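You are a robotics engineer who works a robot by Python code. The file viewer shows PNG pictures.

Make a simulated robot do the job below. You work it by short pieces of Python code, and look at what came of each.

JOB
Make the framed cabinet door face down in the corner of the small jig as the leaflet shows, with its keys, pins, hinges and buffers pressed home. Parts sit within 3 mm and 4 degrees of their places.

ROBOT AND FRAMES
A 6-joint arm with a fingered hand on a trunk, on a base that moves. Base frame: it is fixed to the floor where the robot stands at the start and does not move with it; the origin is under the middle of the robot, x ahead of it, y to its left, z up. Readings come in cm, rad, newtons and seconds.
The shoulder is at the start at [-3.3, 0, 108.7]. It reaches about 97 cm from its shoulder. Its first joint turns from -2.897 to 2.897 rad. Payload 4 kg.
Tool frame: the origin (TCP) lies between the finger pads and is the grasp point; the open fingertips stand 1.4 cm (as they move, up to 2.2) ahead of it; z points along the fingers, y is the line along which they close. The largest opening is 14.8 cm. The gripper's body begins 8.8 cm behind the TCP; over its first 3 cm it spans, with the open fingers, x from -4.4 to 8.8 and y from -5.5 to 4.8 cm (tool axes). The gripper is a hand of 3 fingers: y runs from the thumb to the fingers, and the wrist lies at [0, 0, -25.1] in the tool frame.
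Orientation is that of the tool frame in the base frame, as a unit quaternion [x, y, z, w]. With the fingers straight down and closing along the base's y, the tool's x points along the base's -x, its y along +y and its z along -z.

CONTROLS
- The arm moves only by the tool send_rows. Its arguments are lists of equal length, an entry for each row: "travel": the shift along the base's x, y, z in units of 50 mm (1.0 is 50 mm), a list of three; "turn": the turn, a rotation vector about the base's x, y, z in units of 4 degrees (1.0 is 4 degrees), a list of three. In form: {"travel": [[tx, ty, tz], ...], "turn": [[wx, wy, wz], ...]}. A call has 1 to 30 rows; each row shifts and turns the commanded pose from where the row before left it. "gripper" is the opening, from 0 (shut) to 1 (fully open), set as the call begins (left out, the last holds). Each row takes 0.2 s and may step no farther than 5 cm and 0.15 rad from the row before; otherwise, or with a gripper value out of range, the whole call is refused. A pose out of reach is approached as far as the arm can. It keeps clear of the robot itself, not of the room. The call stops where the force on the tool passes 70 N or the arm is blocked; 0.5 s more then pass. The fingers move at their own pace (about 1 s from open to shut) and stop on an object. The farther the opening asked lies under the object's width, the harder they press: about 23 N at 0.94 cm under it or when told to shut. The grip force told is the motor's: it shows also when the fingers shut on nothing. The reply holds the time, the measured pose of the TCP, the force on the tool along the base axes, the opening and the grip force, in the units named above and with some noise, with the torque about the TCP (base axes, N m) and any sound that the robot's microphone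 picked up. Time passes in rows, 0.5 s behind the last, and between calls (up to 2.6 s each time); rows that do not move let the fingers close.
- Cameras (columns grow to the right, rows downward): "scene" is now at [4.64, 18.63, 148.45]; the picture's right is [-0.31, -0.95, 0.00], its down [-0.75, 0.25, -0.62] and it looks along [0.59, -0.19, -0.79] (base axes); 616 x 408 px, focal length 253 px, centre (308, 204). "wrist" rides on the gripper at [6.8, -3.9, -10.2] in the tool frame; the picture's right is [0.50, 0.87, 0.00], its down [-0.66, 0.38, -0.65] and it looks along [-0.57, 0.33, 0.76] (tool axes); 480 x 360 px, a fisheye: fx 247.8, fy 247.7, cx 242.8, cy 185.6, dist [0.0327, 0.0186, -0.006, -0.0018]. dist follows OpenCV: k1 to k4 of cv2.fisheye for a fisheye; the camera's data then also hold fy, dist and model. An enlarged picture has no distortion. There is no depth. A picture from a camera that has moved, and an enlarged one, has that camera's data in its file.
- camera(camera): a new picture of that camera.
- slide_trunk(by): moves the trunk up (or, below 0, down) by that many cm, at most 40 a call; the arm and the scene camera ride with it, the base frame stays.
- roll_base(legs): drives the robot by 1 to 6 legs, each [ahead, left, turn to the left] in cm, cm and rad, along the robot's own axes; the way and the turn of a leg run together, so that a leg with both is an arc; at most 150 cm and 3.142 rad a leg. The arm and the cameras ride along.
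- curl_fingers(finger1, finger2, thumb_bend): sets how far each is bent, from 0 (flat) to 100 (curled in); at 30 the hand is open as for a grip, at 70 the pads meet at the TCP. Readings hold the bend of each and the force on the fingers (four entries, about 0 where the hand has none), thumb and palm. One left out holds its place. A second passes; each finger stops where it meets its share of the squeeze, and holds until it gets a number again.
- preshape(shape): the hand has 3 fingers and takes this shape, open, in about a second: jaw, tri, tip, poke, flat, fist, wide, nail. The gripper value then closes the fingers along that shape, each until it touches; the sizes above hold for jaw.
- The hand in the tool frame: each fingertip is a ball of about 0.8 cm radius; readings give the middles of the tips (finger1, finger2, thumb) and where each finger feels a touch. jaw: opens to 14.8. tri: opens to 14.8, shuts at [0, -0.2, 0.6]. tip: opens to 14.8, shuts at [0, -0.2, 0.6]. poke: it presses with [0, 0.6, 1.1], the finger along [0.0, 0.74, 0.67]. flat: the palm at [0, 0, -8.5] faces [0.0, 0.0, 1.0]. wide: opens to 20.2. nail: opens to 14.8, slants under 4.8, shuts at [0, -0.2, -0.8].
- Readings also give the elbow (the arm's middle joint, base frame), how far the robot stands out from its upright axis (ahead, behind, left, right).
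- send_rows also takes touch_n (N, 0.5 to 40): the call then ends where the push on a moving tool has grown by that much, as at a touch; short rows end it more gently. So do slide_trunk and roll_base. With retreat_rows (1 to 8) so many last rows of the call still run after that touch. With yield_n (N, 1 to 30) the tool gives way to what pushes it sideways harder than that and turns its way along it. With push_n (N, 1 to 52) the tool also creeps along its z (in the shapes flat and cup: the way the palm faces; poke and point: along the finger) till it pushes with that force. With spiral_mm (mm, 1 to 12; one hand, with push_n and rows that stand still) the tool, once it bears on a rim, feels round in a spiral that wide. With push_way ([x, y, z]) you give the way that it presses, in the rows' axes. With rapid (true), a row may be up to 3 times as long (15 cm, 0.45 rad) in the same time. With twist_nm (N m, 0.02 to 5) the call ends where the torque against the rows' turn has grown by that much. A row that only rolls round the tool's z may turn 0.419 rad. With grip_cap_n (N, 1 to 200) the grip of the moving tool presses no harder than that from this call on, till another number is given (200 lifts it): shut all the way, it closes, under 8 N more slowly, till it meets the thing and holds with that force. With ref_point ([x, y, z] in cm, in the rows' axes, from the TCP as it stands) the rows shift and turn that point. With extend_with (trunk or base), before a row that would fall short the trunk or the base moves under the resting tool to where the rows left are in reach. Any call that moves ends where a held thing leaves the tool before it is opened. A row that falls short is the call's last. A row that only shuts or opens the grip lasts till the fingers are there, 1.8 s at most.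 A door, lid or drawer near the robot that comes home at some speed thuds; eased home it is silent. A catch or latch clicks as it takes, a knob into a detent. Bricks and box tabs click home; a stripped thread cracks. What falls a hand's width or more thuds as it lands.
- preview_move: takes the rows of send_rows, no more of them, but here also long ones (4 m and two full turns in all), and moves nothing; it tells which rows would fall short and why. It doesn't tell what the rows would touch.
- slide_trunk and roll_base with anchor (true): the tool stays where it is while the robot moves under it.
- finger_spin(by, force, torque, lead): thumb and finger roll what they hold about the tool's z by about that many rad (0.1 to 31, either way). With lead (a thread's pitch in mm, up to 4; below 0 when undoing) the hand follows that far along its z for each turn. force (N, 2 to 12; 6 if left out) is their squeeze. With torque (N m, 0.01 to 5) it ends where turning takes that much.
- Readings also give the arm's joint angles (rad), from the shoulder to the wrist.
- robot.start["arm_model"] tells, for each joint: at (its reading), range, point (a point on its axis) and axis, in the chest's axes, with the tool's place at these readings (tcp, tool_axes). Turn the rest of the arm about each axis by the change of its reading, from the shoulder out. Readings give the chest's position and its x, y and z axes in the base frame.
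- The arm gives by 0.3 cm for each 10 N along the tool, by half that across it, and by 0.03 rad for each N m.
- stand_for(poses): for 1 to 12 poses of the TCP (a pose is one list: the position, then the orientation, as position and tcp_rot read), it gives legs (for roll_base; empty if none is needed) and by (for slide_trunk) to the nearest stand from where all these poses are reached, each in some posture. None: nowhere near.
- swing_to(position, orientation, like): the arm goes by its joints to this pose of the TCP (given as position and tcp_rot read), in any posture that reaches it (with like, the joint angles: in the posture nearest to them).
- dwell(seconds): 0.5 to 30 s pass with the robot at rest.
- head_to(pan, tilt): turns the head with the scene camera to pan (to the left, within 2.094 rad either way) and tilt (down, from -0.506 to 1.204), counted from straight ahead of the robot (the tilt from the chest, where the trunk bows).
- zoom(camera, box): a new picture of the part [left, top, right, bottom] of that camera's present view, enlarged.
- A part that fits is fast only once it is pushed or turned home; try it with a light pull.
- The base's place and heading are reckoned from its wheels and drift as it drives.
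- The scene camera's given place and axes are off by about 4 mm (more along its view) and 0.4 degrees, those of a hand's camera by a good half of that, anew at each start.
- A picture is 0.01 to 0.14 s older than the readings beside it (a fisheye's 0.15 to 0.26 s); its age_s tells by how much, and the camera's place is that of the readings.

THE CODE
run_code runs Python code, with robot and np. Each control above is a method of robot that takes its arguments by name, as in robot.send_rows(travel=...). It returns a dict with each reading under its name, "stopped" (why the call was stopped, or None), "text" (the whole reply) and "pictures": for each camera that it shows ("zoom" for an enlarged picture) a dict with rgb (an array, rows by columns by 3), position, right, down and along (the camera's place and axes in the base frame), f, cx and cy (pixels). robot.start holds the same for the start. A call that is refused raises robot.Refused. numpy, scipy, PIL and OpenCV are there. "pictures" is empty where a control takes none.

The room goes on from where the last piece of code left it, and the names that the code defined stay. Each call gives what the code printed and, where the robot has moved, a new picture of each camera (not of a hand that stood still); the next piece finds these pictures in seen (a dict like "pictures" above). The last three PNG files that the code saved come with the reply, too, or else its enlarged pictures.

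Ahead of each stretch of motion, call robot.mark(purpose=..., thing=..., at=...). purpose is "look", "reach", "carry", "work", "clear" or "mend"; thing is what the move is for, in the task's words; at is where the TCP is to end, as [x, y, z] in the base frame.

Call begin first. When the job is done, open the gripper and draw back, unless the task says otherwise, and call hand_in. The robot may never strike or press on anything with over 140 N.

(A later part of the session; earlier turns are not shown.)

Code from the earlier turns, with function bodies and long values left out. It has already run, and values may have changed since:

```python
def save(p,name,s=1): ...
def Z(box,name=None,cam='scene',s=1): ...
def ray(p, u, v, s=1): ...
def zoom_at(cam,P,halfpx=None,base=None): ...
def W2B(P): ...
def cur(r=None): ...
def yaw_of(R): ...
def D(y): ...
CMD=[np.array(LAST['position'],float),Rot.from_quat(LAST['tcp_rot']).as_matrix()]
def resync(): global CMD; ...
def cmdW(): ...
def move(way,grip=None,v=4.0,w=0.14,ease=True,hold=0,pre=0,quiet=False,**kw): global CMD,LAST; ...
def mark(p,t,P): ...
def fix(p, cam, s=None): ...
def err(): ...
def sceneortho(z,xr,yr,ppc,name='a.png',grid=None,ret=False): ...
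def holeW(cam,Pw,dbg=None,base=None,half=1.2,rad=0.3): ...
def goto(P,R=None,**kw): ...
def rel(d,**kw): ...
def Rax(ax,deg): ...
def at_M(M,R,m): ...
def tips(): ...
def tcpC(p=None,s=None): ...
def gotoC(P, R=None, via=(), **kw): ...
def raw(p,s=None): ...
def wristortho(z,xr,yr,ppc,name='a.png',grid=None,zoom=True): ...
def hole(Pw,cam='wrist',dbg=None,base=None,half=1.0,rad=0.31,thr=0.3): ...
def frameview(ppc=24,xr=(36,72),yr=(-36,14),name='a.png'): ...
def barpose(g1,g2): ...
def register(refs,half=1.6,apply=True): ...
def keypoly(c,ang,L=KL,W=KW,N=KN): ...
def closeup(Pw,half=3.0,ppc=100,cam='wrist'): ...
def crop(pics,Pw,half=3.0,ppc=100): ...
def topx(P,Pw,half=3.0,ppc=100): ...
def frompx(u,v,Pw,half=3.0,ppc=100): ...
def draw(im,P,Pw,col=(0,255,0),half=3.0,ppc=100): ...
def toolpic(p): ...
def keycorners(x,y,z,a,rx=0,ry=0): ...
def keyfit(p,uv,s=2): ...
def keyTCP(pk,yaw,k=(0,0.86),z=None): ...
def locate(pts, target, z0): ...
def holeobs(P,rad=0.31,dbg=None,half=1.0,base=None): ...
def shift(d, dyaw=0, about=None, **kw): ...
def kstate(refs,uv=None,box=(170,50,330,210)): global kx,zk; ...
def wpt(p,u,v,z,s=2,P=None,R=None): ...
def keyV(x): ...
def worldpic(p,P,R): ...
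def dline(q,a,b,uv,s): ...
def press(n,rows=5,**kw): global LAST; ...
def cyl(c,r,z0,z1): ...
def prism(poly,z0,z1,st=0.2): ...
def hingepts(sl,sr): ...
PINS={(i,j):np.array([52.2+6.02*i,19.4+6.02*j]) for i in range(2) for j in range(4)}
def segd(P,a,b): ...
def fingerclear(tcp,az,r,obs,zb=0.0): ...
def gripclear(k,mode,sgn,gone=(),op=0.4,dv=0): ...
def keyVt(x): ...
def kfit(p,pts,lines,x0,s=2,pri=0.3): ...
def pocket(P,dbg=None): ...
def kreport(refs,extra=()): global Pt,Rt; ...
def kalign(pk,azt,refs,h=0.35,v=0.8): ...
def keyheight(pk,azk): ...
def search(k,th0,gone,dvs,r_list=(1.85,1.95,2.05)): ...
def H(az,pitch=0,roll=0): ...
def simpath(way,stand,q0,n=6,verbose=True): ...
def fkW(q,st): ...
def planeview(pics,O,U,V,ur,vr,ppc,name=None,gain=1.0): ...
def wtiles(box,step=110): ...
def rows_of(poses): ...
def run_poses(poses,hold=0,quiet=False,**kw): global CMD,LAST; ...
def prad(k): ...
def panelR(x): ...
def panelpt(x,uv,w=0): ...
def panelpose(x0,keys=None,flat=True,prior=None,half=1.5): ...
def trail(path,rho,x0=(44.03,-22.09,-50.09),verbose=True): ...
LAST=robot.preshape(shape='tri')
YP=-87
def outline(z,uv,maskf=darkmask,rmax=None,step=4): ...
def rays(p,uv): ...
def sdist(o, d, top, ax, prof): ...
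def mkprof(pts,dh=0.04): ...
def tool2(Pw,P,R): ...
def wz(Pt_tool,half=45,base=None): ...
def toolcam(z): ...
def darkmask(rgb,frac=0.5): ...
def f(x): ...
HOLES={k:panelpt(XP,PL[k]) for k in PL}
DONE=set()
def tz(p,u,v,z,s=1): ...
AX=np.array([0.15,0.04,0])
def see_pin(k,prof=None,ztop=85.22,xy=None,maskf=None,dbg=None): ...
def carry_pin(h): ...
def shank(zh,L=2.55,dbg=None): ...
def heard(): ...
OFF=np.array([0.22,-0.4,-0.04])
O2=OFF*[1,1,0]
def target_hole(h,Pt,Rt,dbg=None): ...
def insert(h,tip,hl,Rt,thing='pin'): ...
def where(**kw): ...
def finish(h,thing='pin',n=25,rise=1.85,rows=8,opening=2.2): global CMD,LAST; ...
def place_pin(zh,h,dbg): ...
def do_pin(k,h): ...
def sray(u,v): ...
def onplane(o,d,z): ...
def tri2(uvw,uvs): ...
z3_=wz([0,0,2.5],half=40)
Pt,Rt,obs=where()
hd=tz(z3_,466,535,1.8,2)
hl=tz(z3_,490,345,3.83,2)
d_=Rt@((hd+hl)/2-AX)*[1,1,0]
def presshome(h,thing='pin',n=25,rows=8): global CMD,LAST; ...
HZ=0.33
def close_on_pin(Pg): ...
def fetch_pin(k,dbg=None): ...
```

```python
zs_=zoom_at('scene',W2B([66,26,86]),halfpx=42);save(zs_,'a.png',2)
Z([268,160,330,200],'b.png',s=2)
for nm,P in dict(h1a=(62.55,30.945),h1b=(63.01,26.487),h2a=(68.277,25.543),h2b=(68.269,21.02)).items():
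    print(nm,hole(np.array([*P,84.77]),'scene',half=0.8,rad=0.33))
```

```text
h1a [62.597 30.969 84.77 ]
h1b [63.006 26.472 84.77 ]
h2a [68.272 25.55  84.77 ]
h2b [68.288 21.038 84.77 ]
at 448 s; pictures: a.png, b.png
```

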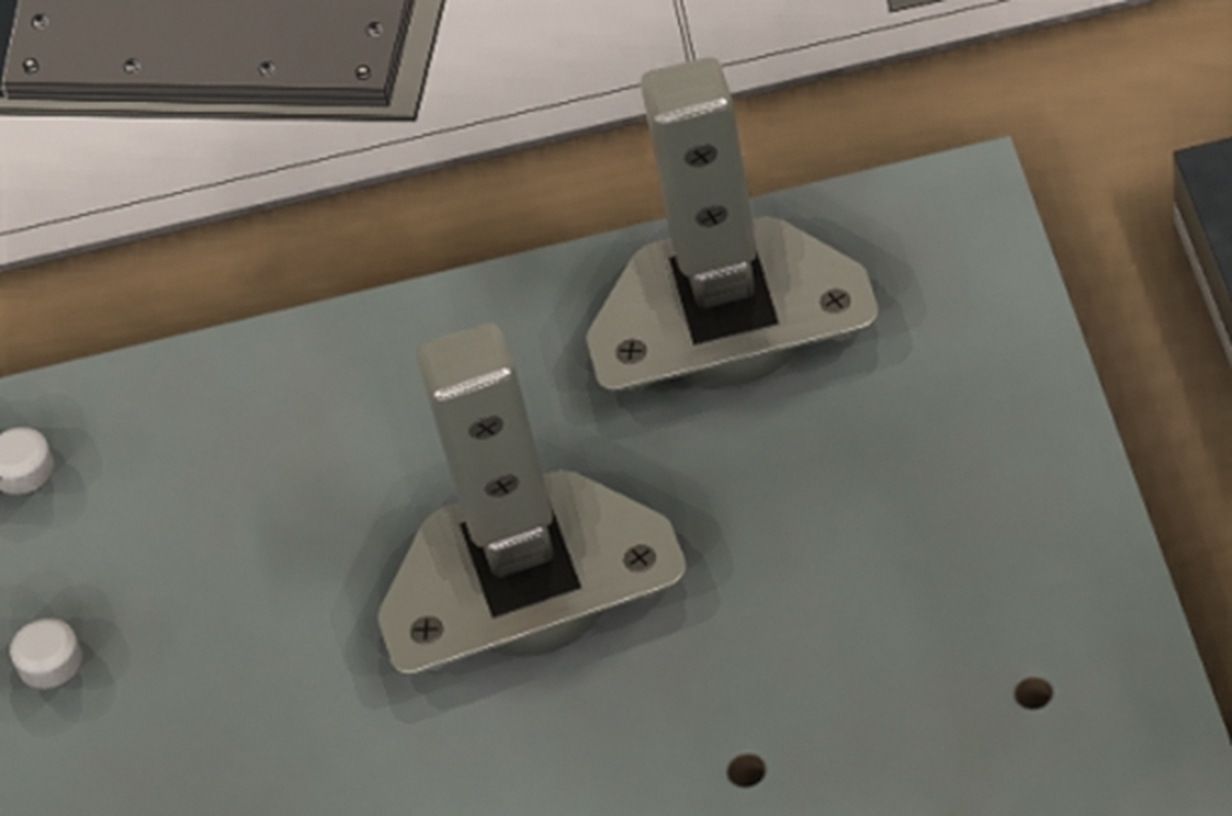

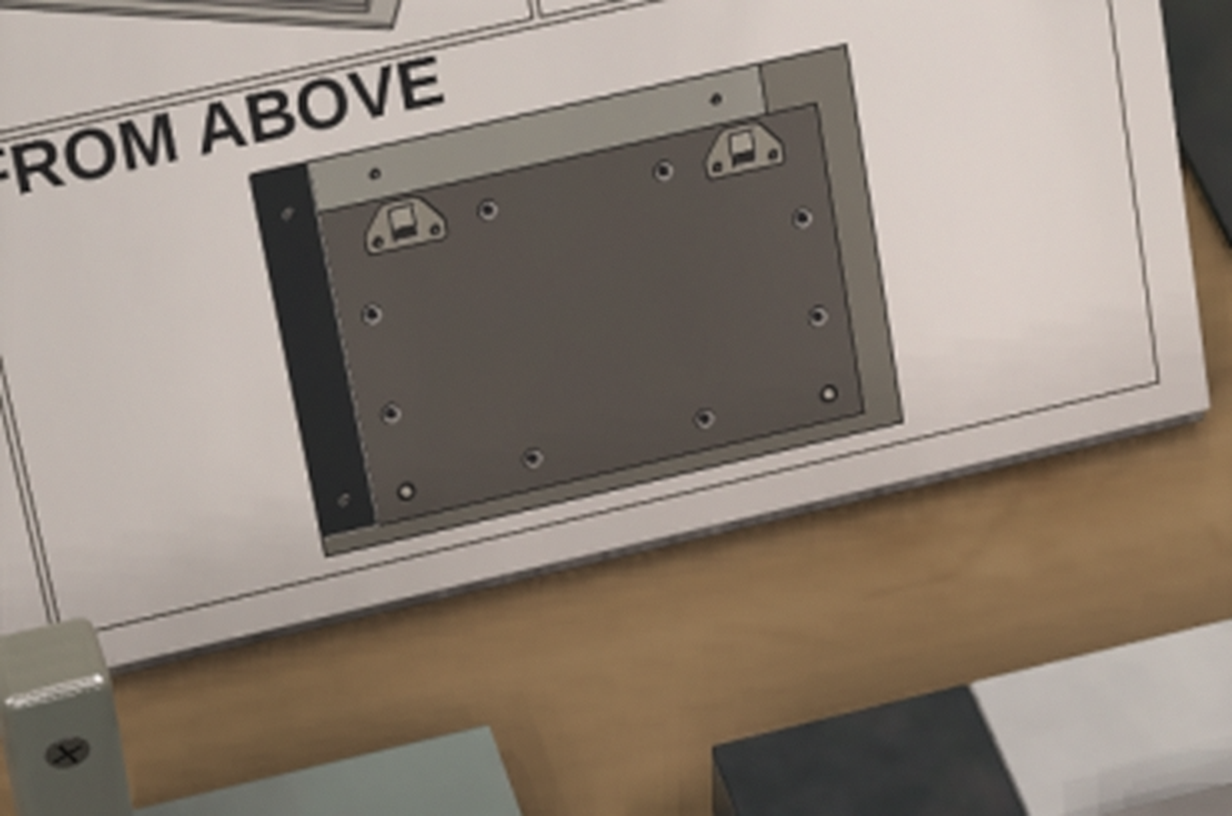

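```python
def hingeframe(a,b):
    a=np.array(a,float);b=np.array(b,float);m=(a+b)/2;t=(a-b)/np.linalg.norm(a-b);n=np.array([t[1],-t[0]])
    return m,n,np.degrees(np.arctan2(n[1],n[0]))
m1,n1,y1=hingeframe((62.58,30.96),(63.01,26.48));print(m1,n1,y1)
A1=m1+1.42*n1;R1=D(-90+y1)
P0_=cmdW()[0];Ph=np.array([*A1,93.6])-O2-R1@AX*[1,1,0]
mark('reach','hinge',Ph-[0,0,4.3])
move([(P0_+[0.1,0.2,2.5],None),(P0_+[2.5,4,6.2],D(-86)),(Ph+[-3,-4,0.8],R1),(Ph,R1)],grip=3.4/14.8,v=4.6,hold=3)
CMD[0]=0.25*CMD[0]+0.75*np.array(LAST['position'])
b=robot.camera(camera='wrist')['pictures']['wrist']
z1_=wz([0,0,5.5],half=60,base=b);save(z1_,'a.png',2)
zs_=zoom_at('scene',W2B([64,28,88]),halfpx=42);save(zs_,'b.png',2)
```

```text
[62.795 28.72 ] [0.995 0.096] 5.482576646964485
t=450.7 stop=None P=[63.821 28.851 93.82 ] yaw=-84.82 tilt=0.57 dcmd=[-0.142 -0.252  0.22 ] F=[ 0.389 -0.094  1.1  ] T=[-0.015  0.024 -0.01 ] w=3.48 gf=0.0
   tips [[2.2, 1.35, 0.61], [-2.13, 1.14, 0.62], [0.01, -2.49, 0.63]] ff [0.0, 0.0, 0.0, 0.0, 0.1, 0.0] bend [61.0, 61.0, 60.0] q [-0.377, 0.508, 0.0, 1.538, -0.068, 0.955, 0.33]
   > mean force: [0.44, 0.09, 0.31]
   > joints allow a turn about the tool's z of: [2.618, -3.316]
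at 451 s; pictures: scene, wrist, a.png, b.png
```

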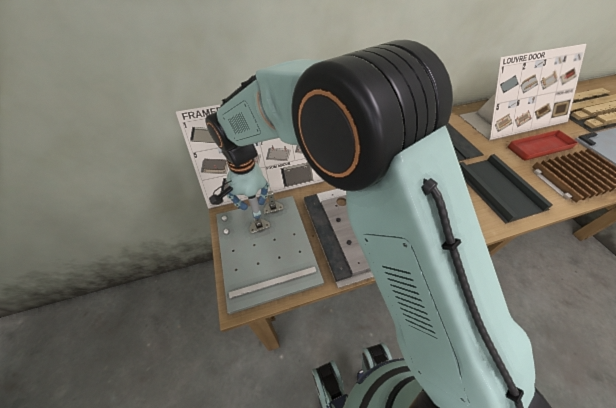

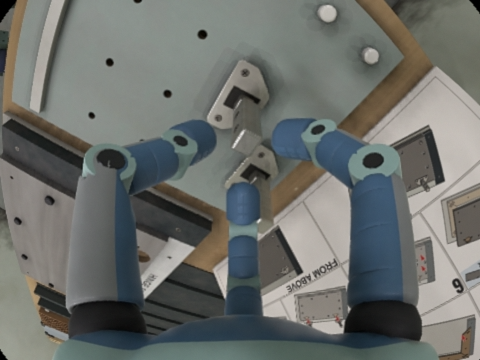

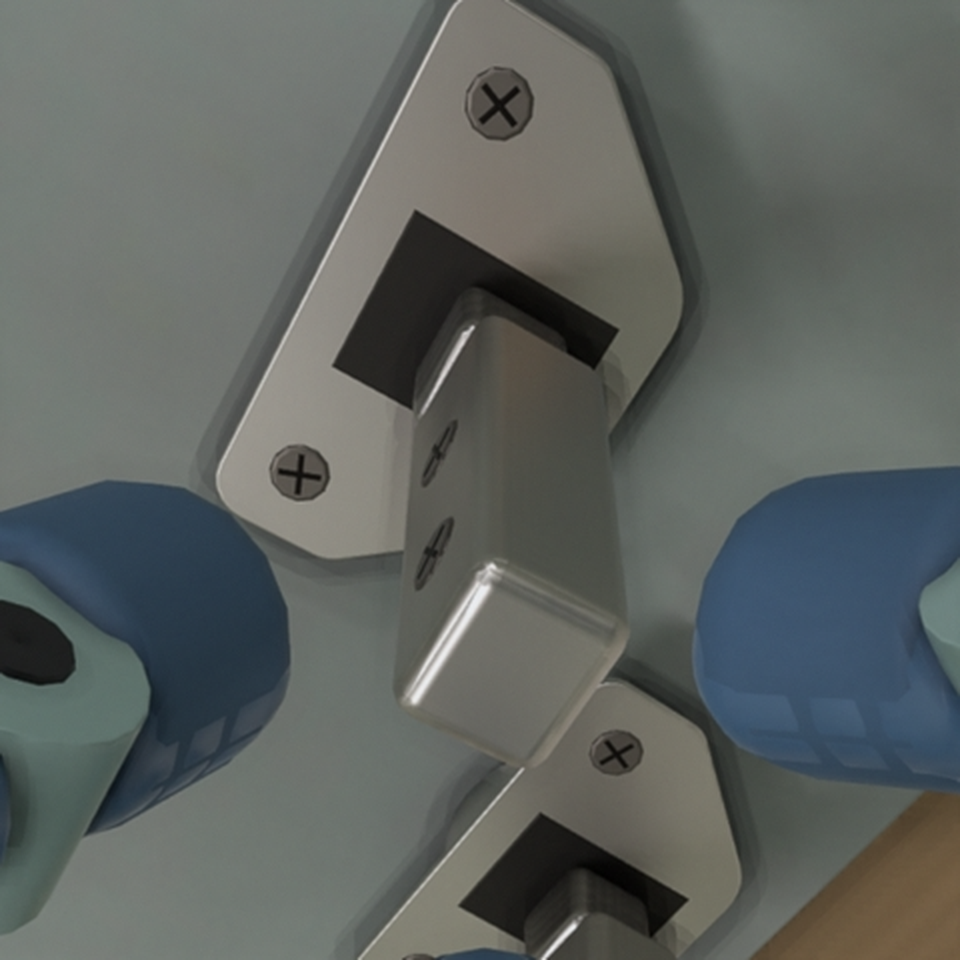

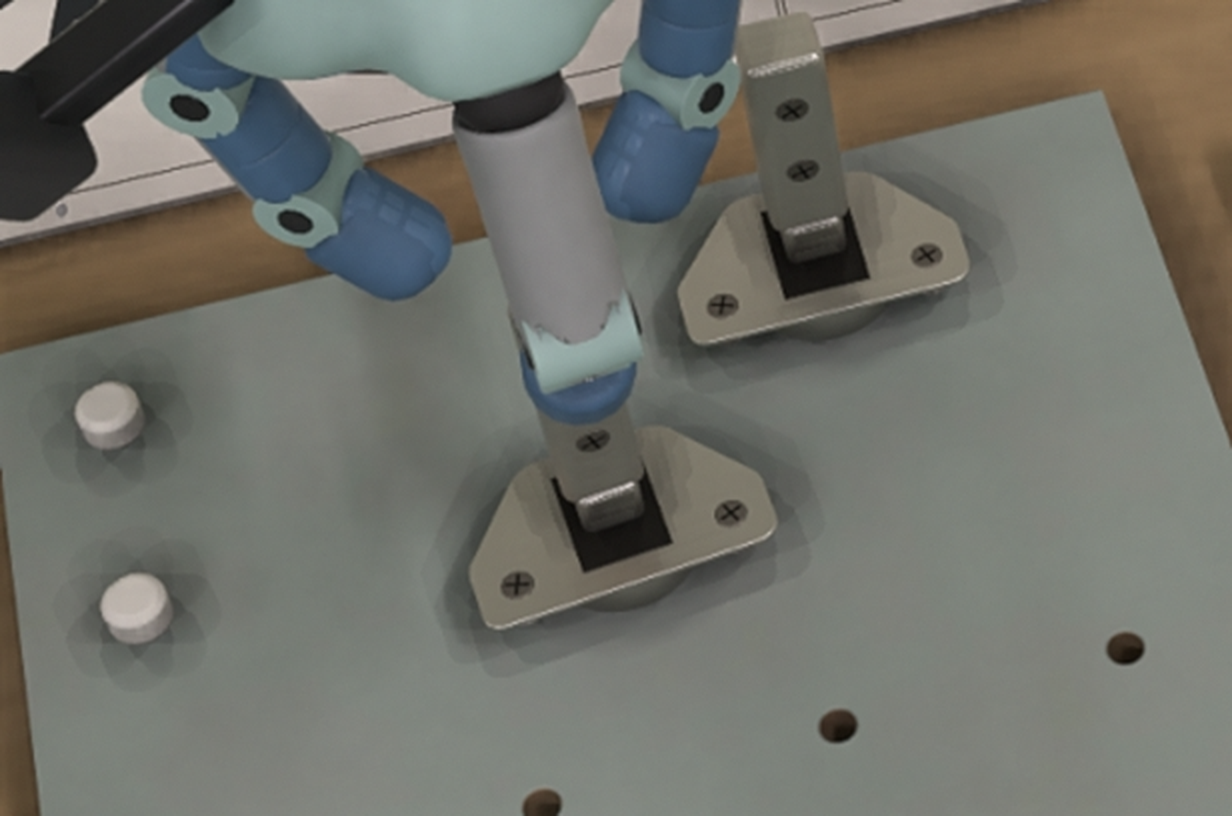

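```python
Pt,Rt=cur()[0]+OFF,tcpC()[1];ws=worldpic(z1_,Pt,Rt)
for zz in (84.6,84.7,84.8,84.9):
    sa=onplane(*ray(ws,499,103,2),zz);sb=onplane(*ray(ws,299,473,2),zz);print(zz,sa,sb,np.linalg.norm(sa-sb),hingeframe(sa[:2],sb[:2]))
sa=onplane(*ray(ws,499,103,2),84.77);sb=onplane(*ray(ws,299,473,2),84.77);m_,n_,y_=hingeframe(sa[:2],sb[:2]);t_=np.array([-n_[1],n_[0]])
def hf(P): return np.round([(P[:2]-m_)@n_,(P[:2]-m_)@t_,P[2]-84.77],2)
for zz in (90.6,90.8,91.0,91.2): print(zz,[hf(onplane(*ray(ws,*uv,2),zz)) for uv in ((492,562),(630,632),(535,770),(395,700))])
print('pocket',[hf(onplane(*ray(ws,*uv,2),84.77)) for uv in ((416,211),(619,331),(333,366))])
```

```text
84.6 [62.59  30.721 84.6  ] [63.007 26.177 84.6  ] 4.563399545900528 (array([62.798, 28.449]), array([0.996, 0.091]), np.float64(5.239248706058861))
84.7 [62.575 30.742 84.7  ] [62.989 26.221 84.7  ] 4.539903541898402 (array([62.782, 28.482]), array([0.996, 0.091]), np.float64(5.239248706058833))
84.8 [62.56  30.764 84.8  ] [62.972 26.266 84.8  ] 4.516407537896281 (array([62.766, 28.515]), array([0.996, 0.091]), np.float64(5.2392487060588895))
84.9 [62.545 30.785 84.9  ] [62.955 26.311 84.9  ] 4.492911533894155 (array([62.75 , 28.548]), array([0.996, 0.091]), np.float64(5.2392487060587705))
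90.6 [array([0.95, 0.53, 5.83]), array([2.28, 0.55, 5.83]), array([ 2.31, -1.05,  5.83]), array([ 0.88, -1.04,  5.83])]
90.8 [array([0.9 , 0.62, 6.03]), array([2.21, 0.64, 6.03]), array([ 2.24, -0.94,  6.03]), array([ 0.83, -0.92,  6.03])]
91.0 [array([0.85, 0.71, 6.23]), array([2.14, 0.73, 6.23]), array([ 2.17, -0.82,  6.23]), array([ 0.78, -0.81,  6.23])]
91.2 [array([0.79, 0.8 , 6.43]), array([2.07, 0.82, 6.43]), array([ 2.09, -0.71,  6.43]), array([ 0.73, -0.69,  6.43])]
pocket [array([-0.22,  0.94,  0.  ]), array([2.27, 0.93, 0.  ]), array([-0.23, -0.96,  0.  ])]
at 451 s; pictures: none, as the robot has not moved
```

```python
tgt=np.array([*(m_+1.6*n_),89.2])-Rt@AX*[1,1,0]*0.8;Pg=cur()[0]+(tgt-Pt);Rg=D(-90+y_)
print(Pg)
move([(Pg+[0,0,2.8],Rg),(Pg,Rg)],v=1.6,hold=1,quiet=True)
z2_=wz([0,0,2.0],half=60);save(z2_,'a.png',2)
move([],grip=0.0,grip_cap_n=12,hold=5)
z3_=wz([0,0,2.0],half=60);save(z3_,'b.png',2)
```

```text
[64.123 28.929 89.24 ]
t=454.1 stop=None P=[64.07  29.028 89.21 ] yaw=-84.82 tilt=0.57 dcmd=[-0.053  0.099 -0.03 ] F=[ 0.074 -0.121  0.2  ] T=[-0.007  0.012  0.01 ] w=1.66 gf=8.3
   tips [[1.42, 0.83, 0.59], [-1.12, 0.78, 0.64], [-0.06, -1.47, 0.57]] ff [8.1, 7.3, 0.0, 0.0, 6.3, 0.0] bend [65.0, 67.0, 65.0] q [-0.372, 0.579, 0.0, 1.555, -0.072, 0.866, 0.332]
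   > mean force: [0.05, 0.05, -0.04]
   > touch: [[1.02, 0.49, 0.63], [-0.67, 0.63, 0.57], [0.02, -0.93, 0.48]]
   > joints allow a turn about the tool's z of: [2.618, -3.316]
at 454 s; pictures: scene, wrist, a.png, b.png
```

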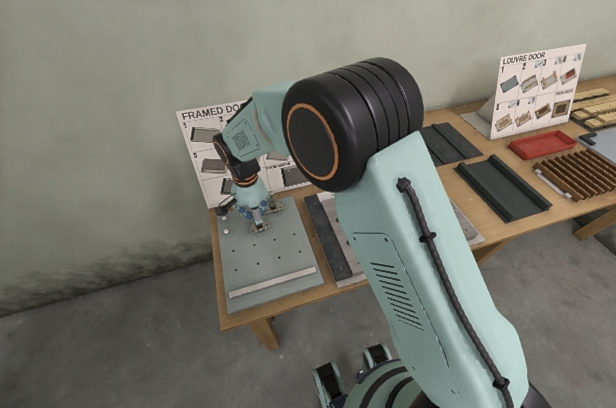

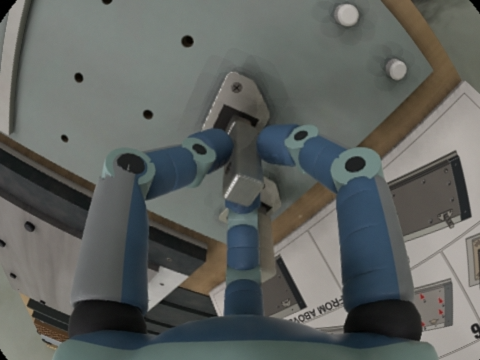

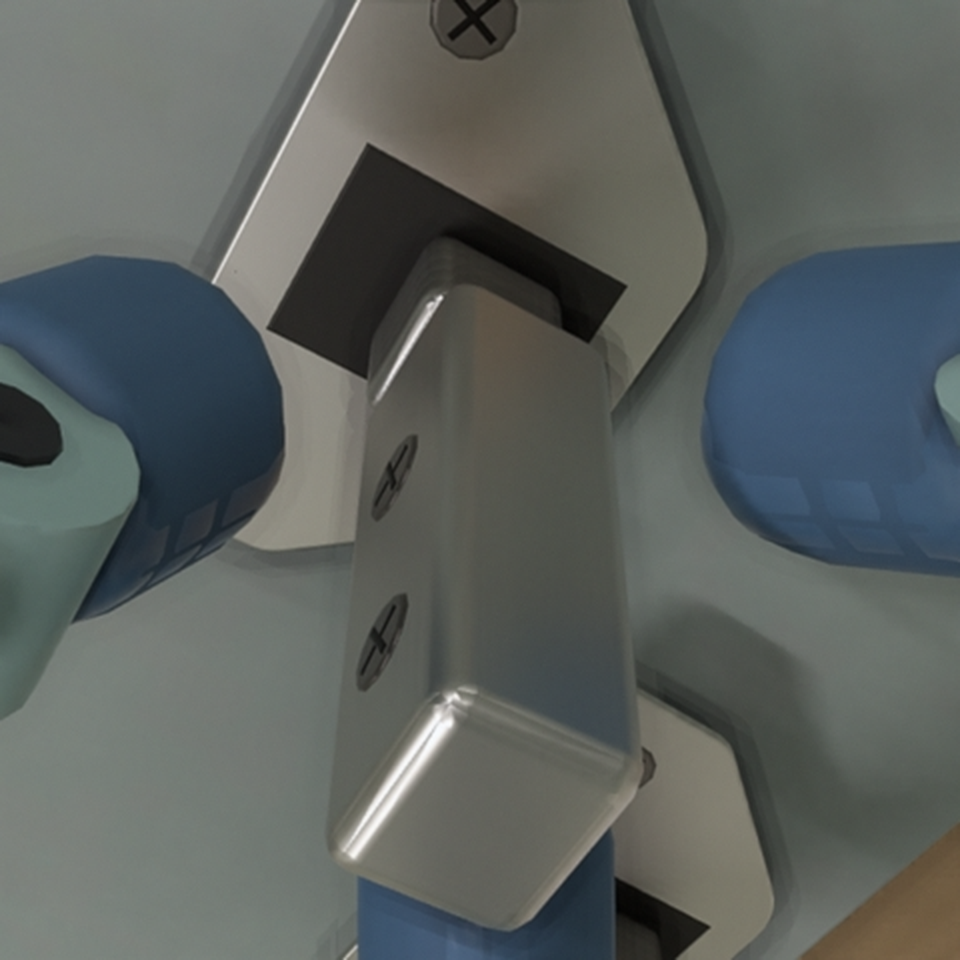

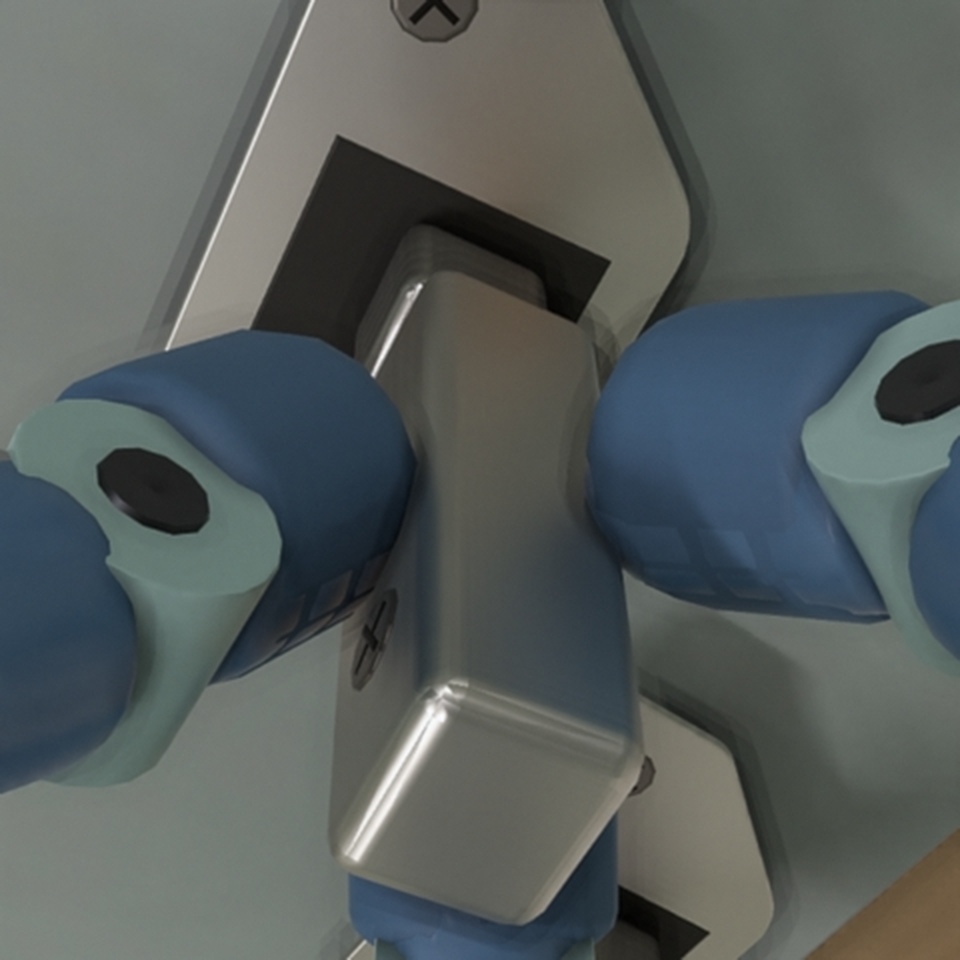

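```python
Pt,Rt=cur()[0]+OFF,tcpC()[1]
for z__,pts in ((z2_,((368,144),(627,286))),(z3_,((338,135),(610,261)))):
    ws=worldpic(z__,Pt,Rt);a_,b_=[onplane(*ray(ws,*uv,2),84.77) for uv in pts];yy=np.degrees(np.arctan2(*(b_-a_)[[1,0]]));print(a_,b_,yy)
nn=(b_-a_)[:2]/np.linalg.norm((b_-a_)[:2]);tt=np.array([-nn[1],nn[0]]);mm=a_[:2]+0.22*nn-0.94*tt
Ht=tool2([*mm,84.77],Pt,Rt);print(Ht)
MR=(HOLES['pd1']+HOLES['pd2'])/2;ML=(HOLES['pd3']+HOLES['pd4'])/2;print(MR,ML)
Rh=D(yaw_of(Rt)-yy+0.18)
Ph=MR+[0,0,1.22+0.9]-Rh@Ht-OFF;print(Ph,yaw_of(Rh))
P0_=cmdW()[0]
mark('carry','hinge',Ph-[0,0,1.9])
move([(P0_+[0,0,1.5],None),(P0_+[-0.3,-1,3.9],None),(Ph+[0,4,1.2],Rh),(Ph,Rh)],v=4.0,hold=3)
b=robot.camera(camera='wrist')['pictures']['wrist']
z1_=wz([0.5,-0.5,5.0],half=62,base=b);save(z1_,'a.png',2)
zs_=zoom_at('scene',W2B(MR+[0.5,0,2]),halfpx=27);save(zs_,'b.png',2)
```

```text
[62.454 29.604 84.77 ] [64.916 29.839 84.77 ] 5.445352960700266
[62.217 29.527 84.77 ] [64.66  29.935 84.77 ] 9.476831361288426
[ 0.153 -1.649  4.417]
[ 63.288 -25.199  85.43 ] [63.205  1.851 85.43 ]
[ 64.701 -25.071  92.007] -94.16760998231837
t=458.1 stop=None P=[ 64.602 -25.038  92.13 ] yaw=-94.20 tilt=0.83 dcmd=[-0.099  0.032  0.123] F=[-0.214 -0.463 -0.6  ] T=[-0.022 -0.005  0.03 ] w=1.59 gf=12.0
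   tips [[1.42, 0.83, 0.59], [-1.12, 0.78, 0.64], [0.01, -1.44, 0.56]] ff [12.2, 10.2, 0.0, 0.0, 8.4, 0.1] bend [65.0, 67.0, 66.0] q [0.59, 0.724, 0.0, 1.208, 0.098, 1.089, -0.55]
   > mean force: [0.06, -0.41, -0.67]
   > touch: [[1.0, 0.61, 0.54], [-0.7, 0.57, 0.63], [0.07, -0.84, 0.5]]
   > joints allow a turn about the tool's z of: [3.491, -2.443]
at 458 s; pictures: scene, wrist, a.png, b.png
```

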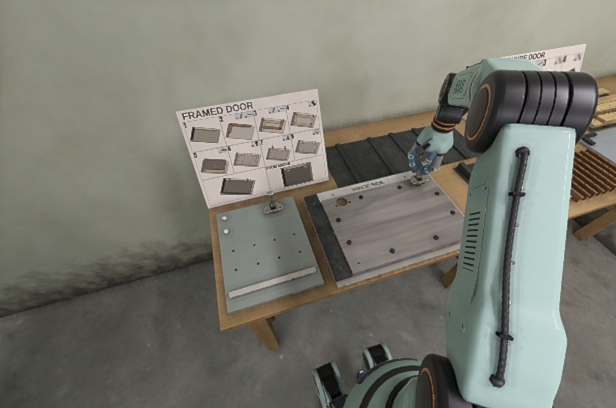

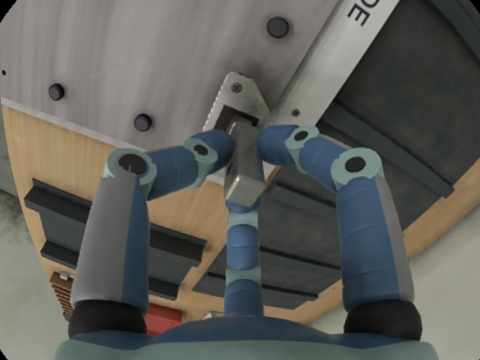

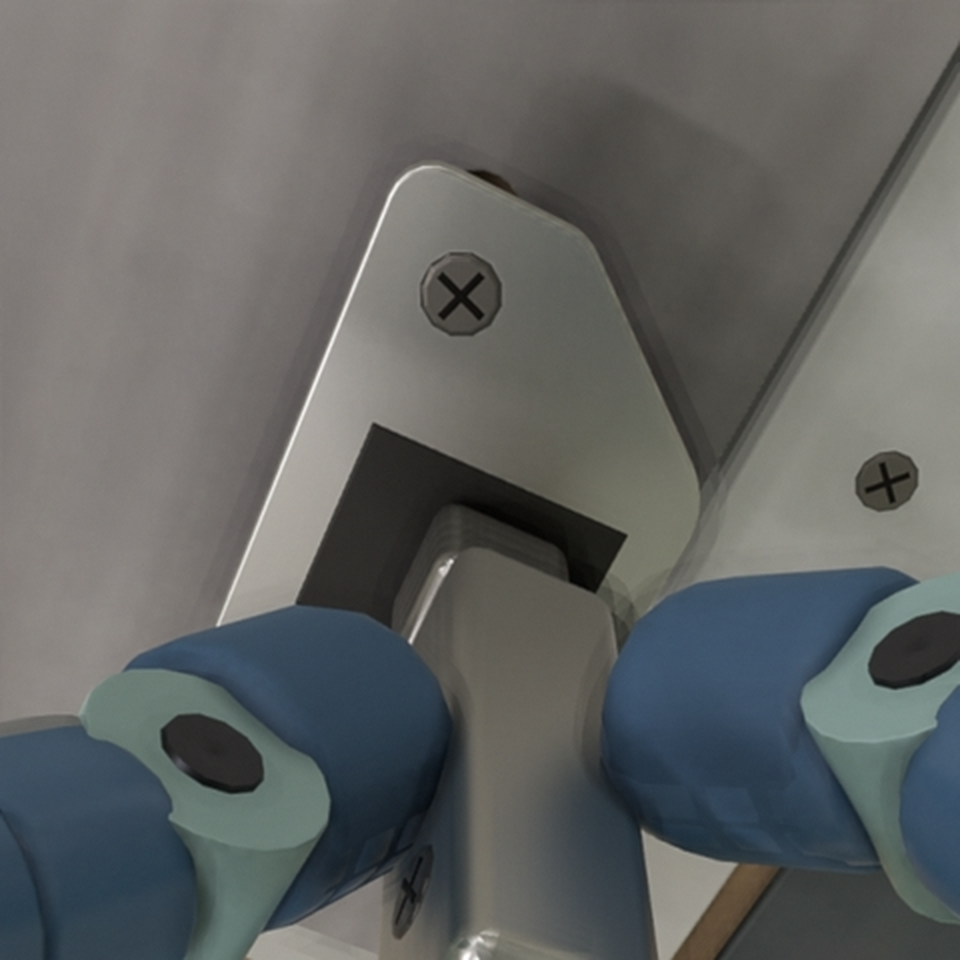

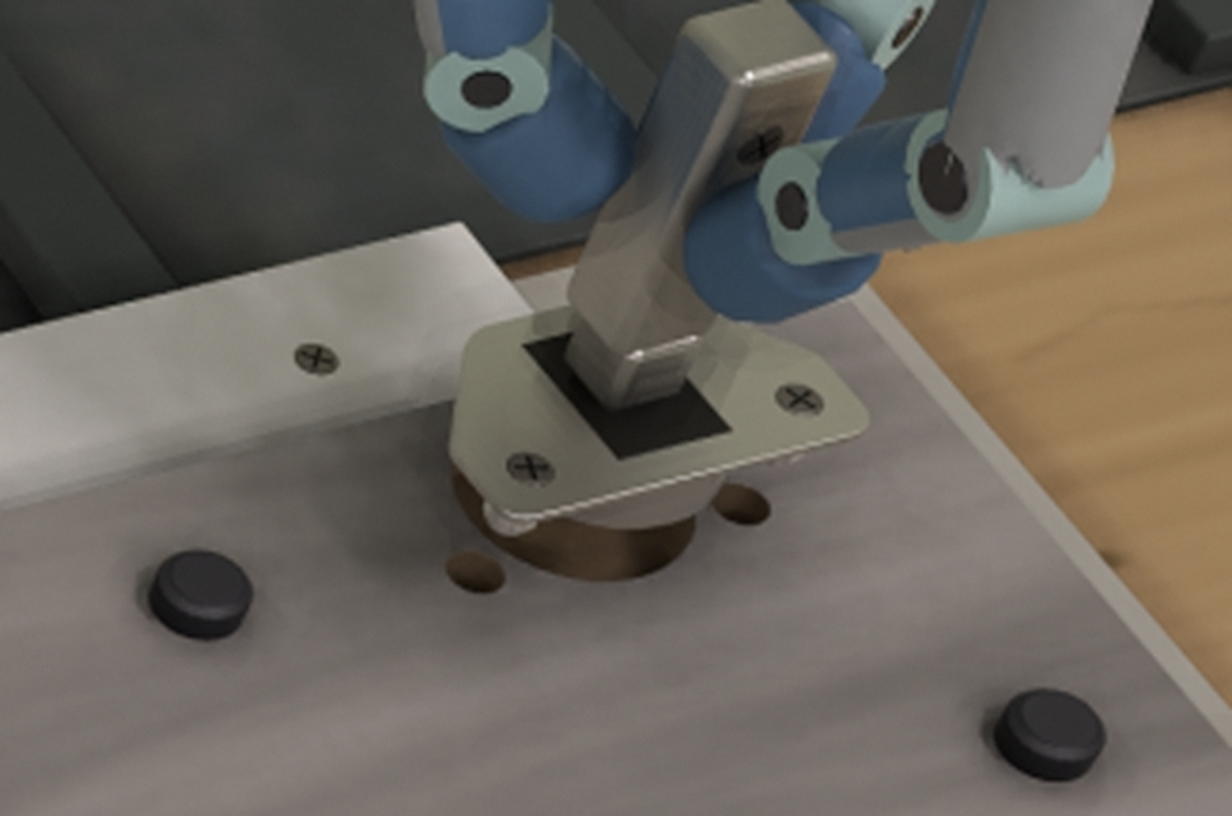

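```python
fs=fix(zs_,'scene');Pt,Rt=cur()[0]+OFF,tcpC()[1]
ha=onplane(*sray(475,572),85.43);hb=onplane(*sray(741,505),85.43);print(ha,hb,hingeframe(ha[:2],hb[:2]))
wsS=onplane(*sray(317,359),84.634);print('fence screw by scene',wsS)
ws=worldpic(z1_,Pt,Rt);wsW=onplane(*ray(ws,887,481,2),84.634);print('by wrist',wsW)
Pt=Pt+(wsS-wsW);ws=worldpic(z1_,Pt,Rt);print('off',Pt-cur()[0])
o2,d2=ray(ws,461,293,2);o1,d1=sray(530,468);t2=np.linalg.lstsq(np.array([d1,-d2]).T,o2-o1,rcond=None)[0];sa=o2+t2[1]*d2;print('left screw',sa,o1+t2[0]*d1)
for zz in (sa[2],87.67):
    s1=onplane(*sray(530,468),zz);s2=onplane(*sray(799,400),zz);print(zz,s1-ha,s2-hb,np.linalg.norm(s1-s2),hingeframe(s1[:2],s2[:2])[2],'wrist',onplane(o2,d2,zz)-ha)
a_,b_=[onplane(*ray(ws,*uv,2),sa[2]) for uv in ((374,423),(628,536))];print('yaw by wrist',np.degrees(np.arctan2(*(b_-a_)[[1,0]])))
# arm's lean from its top corner (front left) in both views
o2,d2=ray(ws,478,940,2);o1,d1=sray(738,80);t2=np.linalg.lstsq(np.array([d1,-d2]).T,o2-o1,rcond=None)[0];print('top corner - left screw',o2+t2[1]*d2-sa,o1+t2[0]*d1-sa)
```

```text
[ 63.23  -22.999  85.43 ] [ 63.22  -27.527  85.43 ] (array([ 63.225, -25.263]), array([ 1.   , -0.002]), np.float64(-0.12524359781048564))
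fence screw by scene [ 68.38  -23.678  84.634]
by wrist [ 68.47  -23.607  84.634]
off [ 0.13 -0.47 -0.04]
left screw [ 63.066 -22.897  87.888] [ 63.071 -22.891  87.887]
87.88802002896487 [-0.16   0.108  2.458] [-0.14   0.146  2.458] 4.490492156774862 0.1270476940887112 wrist [-0.164  0.102  2.458]
87.67 [-0.005 -0.072  2.24 ] [ 0.015 -0.05   2.24 ] 4.50658091481996 0.12704769408873828 wrist [-0.14   0.035  2.24 ]
yaw by wrist 0.9448835507140603
top corner - left screw [ 0.994 -1.49   6.318] [ 1.003 -1.468  6.306]
at 458 s; pictures: none, as the robot has not moved
```

```python
resync();P0_=cur()[0];P1=P0_+[0.19,-0.13,0]
mark('carry','hinge',P1-[0,0,2.26])
move([(P1-[0,0,0.8],None),(P1-[0,0,2.5],None)],v=0.35,ease=False,touch_n=9,hold=1)
print('lowered',P0_-cur()[0])
zs_=zoom_at('scene',W2B(MR+[0.5,0,2]),halfpx=27);save(zs_,'b.png',2)
```

```text
t=460.6 stop=stopped in row 9: the force on the tool changed by as much as was asked; the commanded pose now lies on the row's line, as far along as the tool got P=[ 64.584 -25.116  89.91 ] yaw=-94.29 tilt=0.83 dcmd=[-0.209  0.052  0.28 ] F=[-2.314  1.071  1.7  ] T=[-0.019  0.005 -0.01 ] w=1.6 gf=12.4
   tips [[1.45, 0.79, 0.5], [-1.18, 0.61, 0.61], [0.01, -1.44, 0.56]] ff [12.3, 11.1, 0.1, 0.0, 9.5, 0.0] bend [66.0, 67.0, 66.0] q [0.586, 0.756, 0.0, 1.213, 0.099, 1.052, -0.55]
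   > touch: [[1.03, 0.55, 0.45], [-0.66, 0.59, 0.67], [0.01, -0.95, 0.54]]
   > joints allow a turn about the tool's z of: [3.491, -2.443]
   > heard: snap
   > stopped in row 9: the force on the tool changed by as much as was asked; the commanded pose now lies on the row's line, as far along as the tool got
lowered [0.019 0.078 2.22 ]
at 461 s; pictures: scene, wrist, b.png
```

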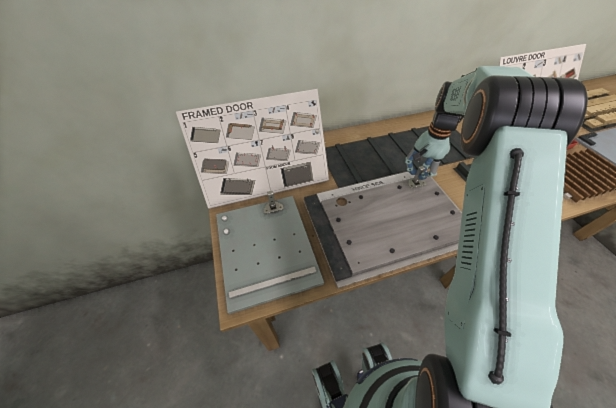

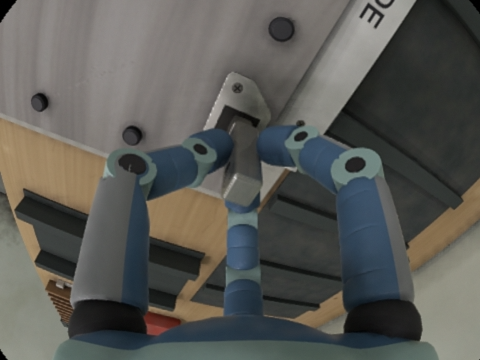

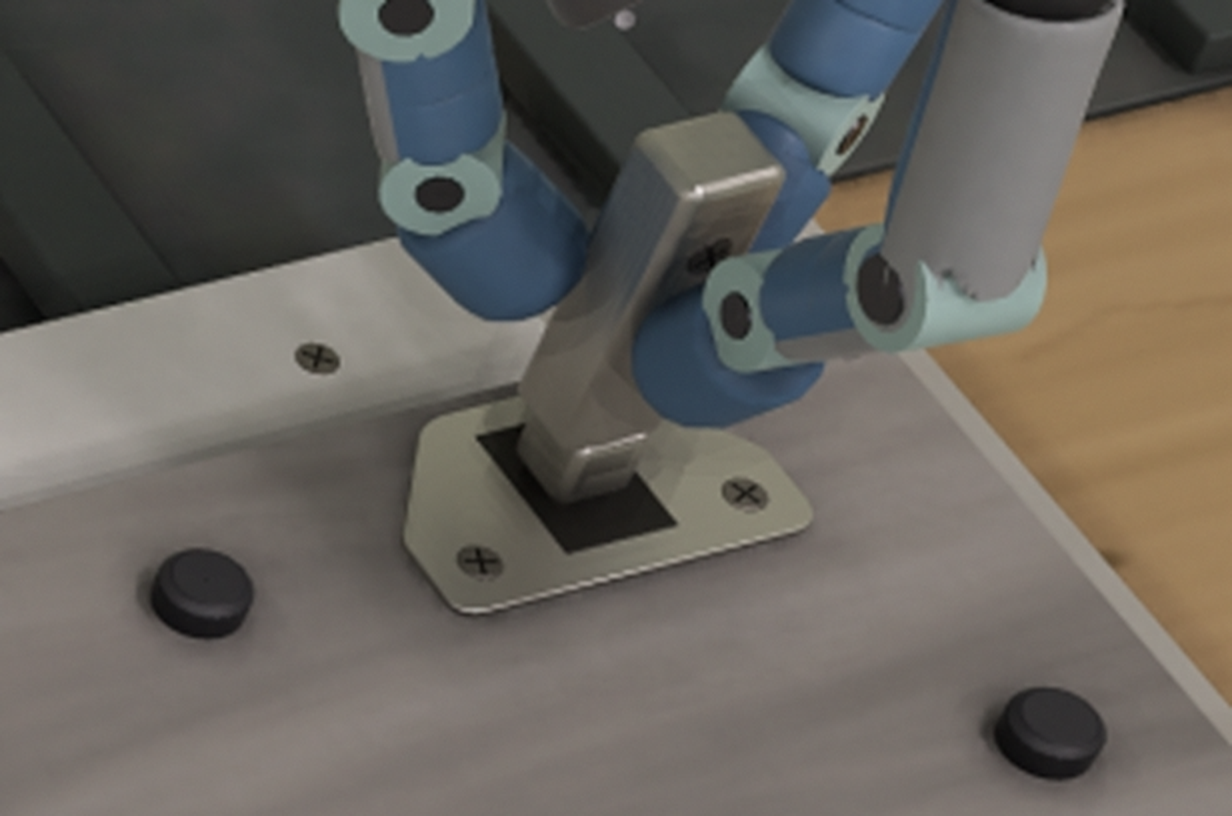

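```python
DONE|={'pd1','pd2'}
resync();P0_=cmdW()[0]
m2,n2,y2=hingeframe((68.275,25.546),(68.28,21.03));R2=D(-90+y2)
Ph=np.array([*(m2+1.55*n2),93.7])-np.array([0.22,-0.25,0])-R2@AX*[1,1,0]
mark('clear','hinge',P0_+[0,0,4.7])
move([(P0_+[0,0,4.5],None)],grip=3.4/14.8,pre=4,v=2.0,quiet=True)
mark('reach','hinge',Ph-[0,0,4.4])
move([(P0_+[0.3,3,5.2],None),(Ph+[-0.5,-4,0.9],R2),(Ph,R2)],v=4.6,hold=3)
CMD[0]=0.25*CMD[0]+0.75*np.array(LAST['position'])
b=robot.camera(camera='wrist')['pictures']['wrist']
z1_=wz([0,0,5.5],half=60,base=b);save(z1_,'a.png',2)
```

```text
t=466.3 stop=None P=[69.907 23.282 93.71 ] yaw=-90.14 tilt=0.26 dcmd=[ 0.34  -0.108  0.01 ] F=[-0.288 -0.342 -0.3  ] T=[ 0.024 -0.026  0.02 ] w=3.43 gf=0.1
   tips [[2.09, 1.26, 0.61], [-2.23, 1.28, 0.64], [0.03, -2.52, 0.57]] ff [0.0, 0.1, 0.0, 0.0, 0.0, 0.0] bend [61.0, 61.0, 61.0] q [-0.251, 0.599, 0.0, 1.36, -0.051, 1.028, 0.284]
   > mean force: [0.25, 0.3, 0.12]
   > joints allow a turn about the tool's z of: [2.618, -3.142]
at 466 s; pictures: scene, wrist, a.png
```

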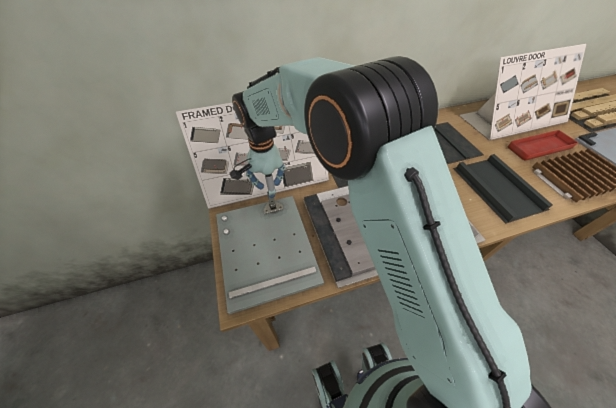

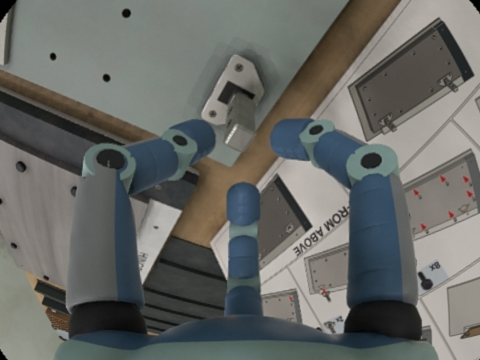

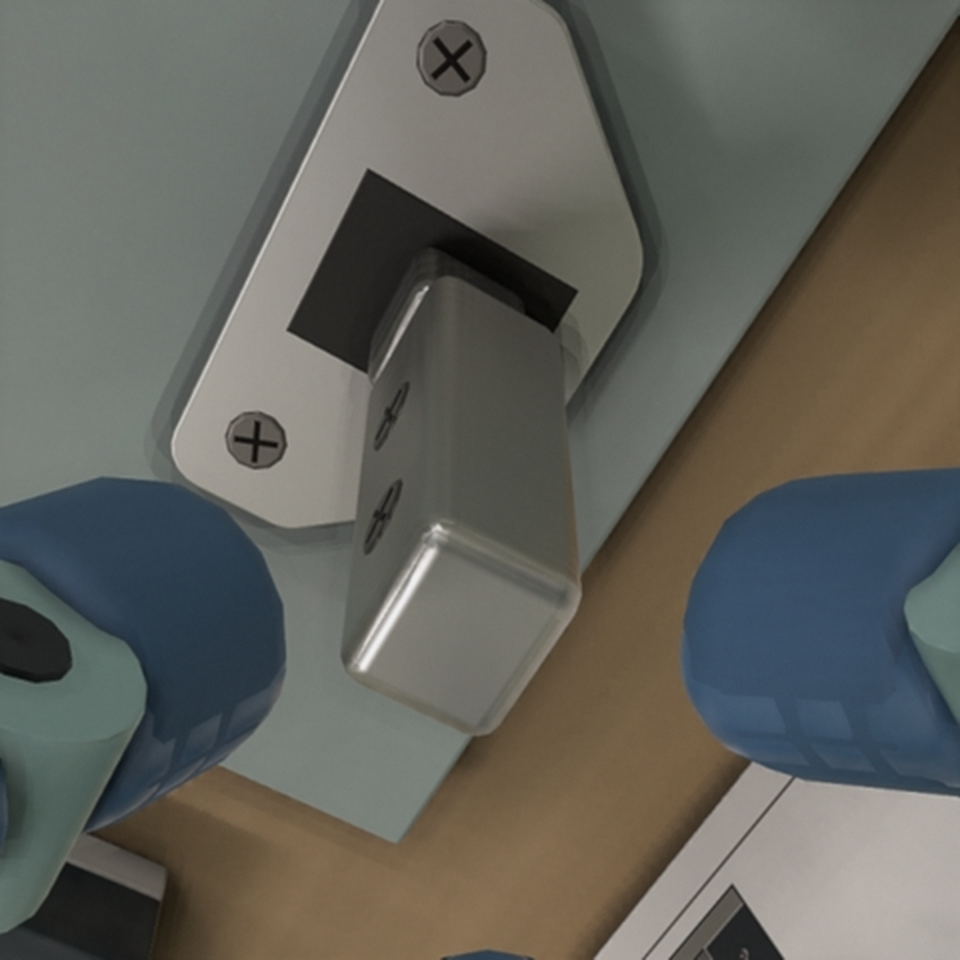

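```python
Pt,Rt=cur()[0]+OFF,tcpC()[1];ws=worldpic(z1_,Pt,Rt)
sa=onplane(*ray(ws,451,58,2),84.77);sb=onplane(*ray(ws,256,439,2),84.77);m_,n_,y_=hingeframe(sa[:2],sb[:2]);t_=np.array([-n_[1],n_[0]]);print(m_,y_,np.linalg.norm(sa-sb))
tgt=np.array([*(m_+1.6*n_+0.07*t_),89.2])-Rt@AX*[1,1,0]*0.8;Pg=cur()[0]+(tgt-Pt);Rg=D(-90+y_)
print(Pg)
move([(Pg+[0,0,2.8],Rg),(Pg,Rg)],v=1.6,hold=1,quiet=True)
move([],grip=0.0,grip_cap_n=12,hold=5)
z3_=wz([0.5,-0.5,4.0],half=62);save(z3_,'b.png',2)
```

```text
[68.338 23.2  ] 0.1356041575169529 4.492911762851572
[69.685 23.554 89.24 ]
t=469.6 stop=None P=[69.664 23.598 89.23 ] yaw=-90.14 tilt=0.23 dcmd=[-0.021  0.044 -0.01 ] F=[-0.778  0.187  1.2  ] T=[-0.015  0.024  0.02 ] w=1.62 gf=7.8
   tips [[1.45, 0.87, 0.48], [-1.3, 0.74, 0.65], [-0.04, -1.58, 0.6]] ff [7.1, 7.5, 0.0, 0.0, 7.3, 0.0] bend [66.0, 66.0, 65.0] q [-0.255, 0.656, 0.0, 1.393, -0.056, 0.935, 0.293]
   > mean force: [0.1, -0.05, 0.1]
   > touch: [[0.92, 0.57, 0.48], [-0.79, 0.47, 0.6], [0.03, -0.99, 0.54]]
   > joints allow a turn about the tool's z of: [2.618, -3.316]
at 470 s; pictures: scene, wrist, b.png
```

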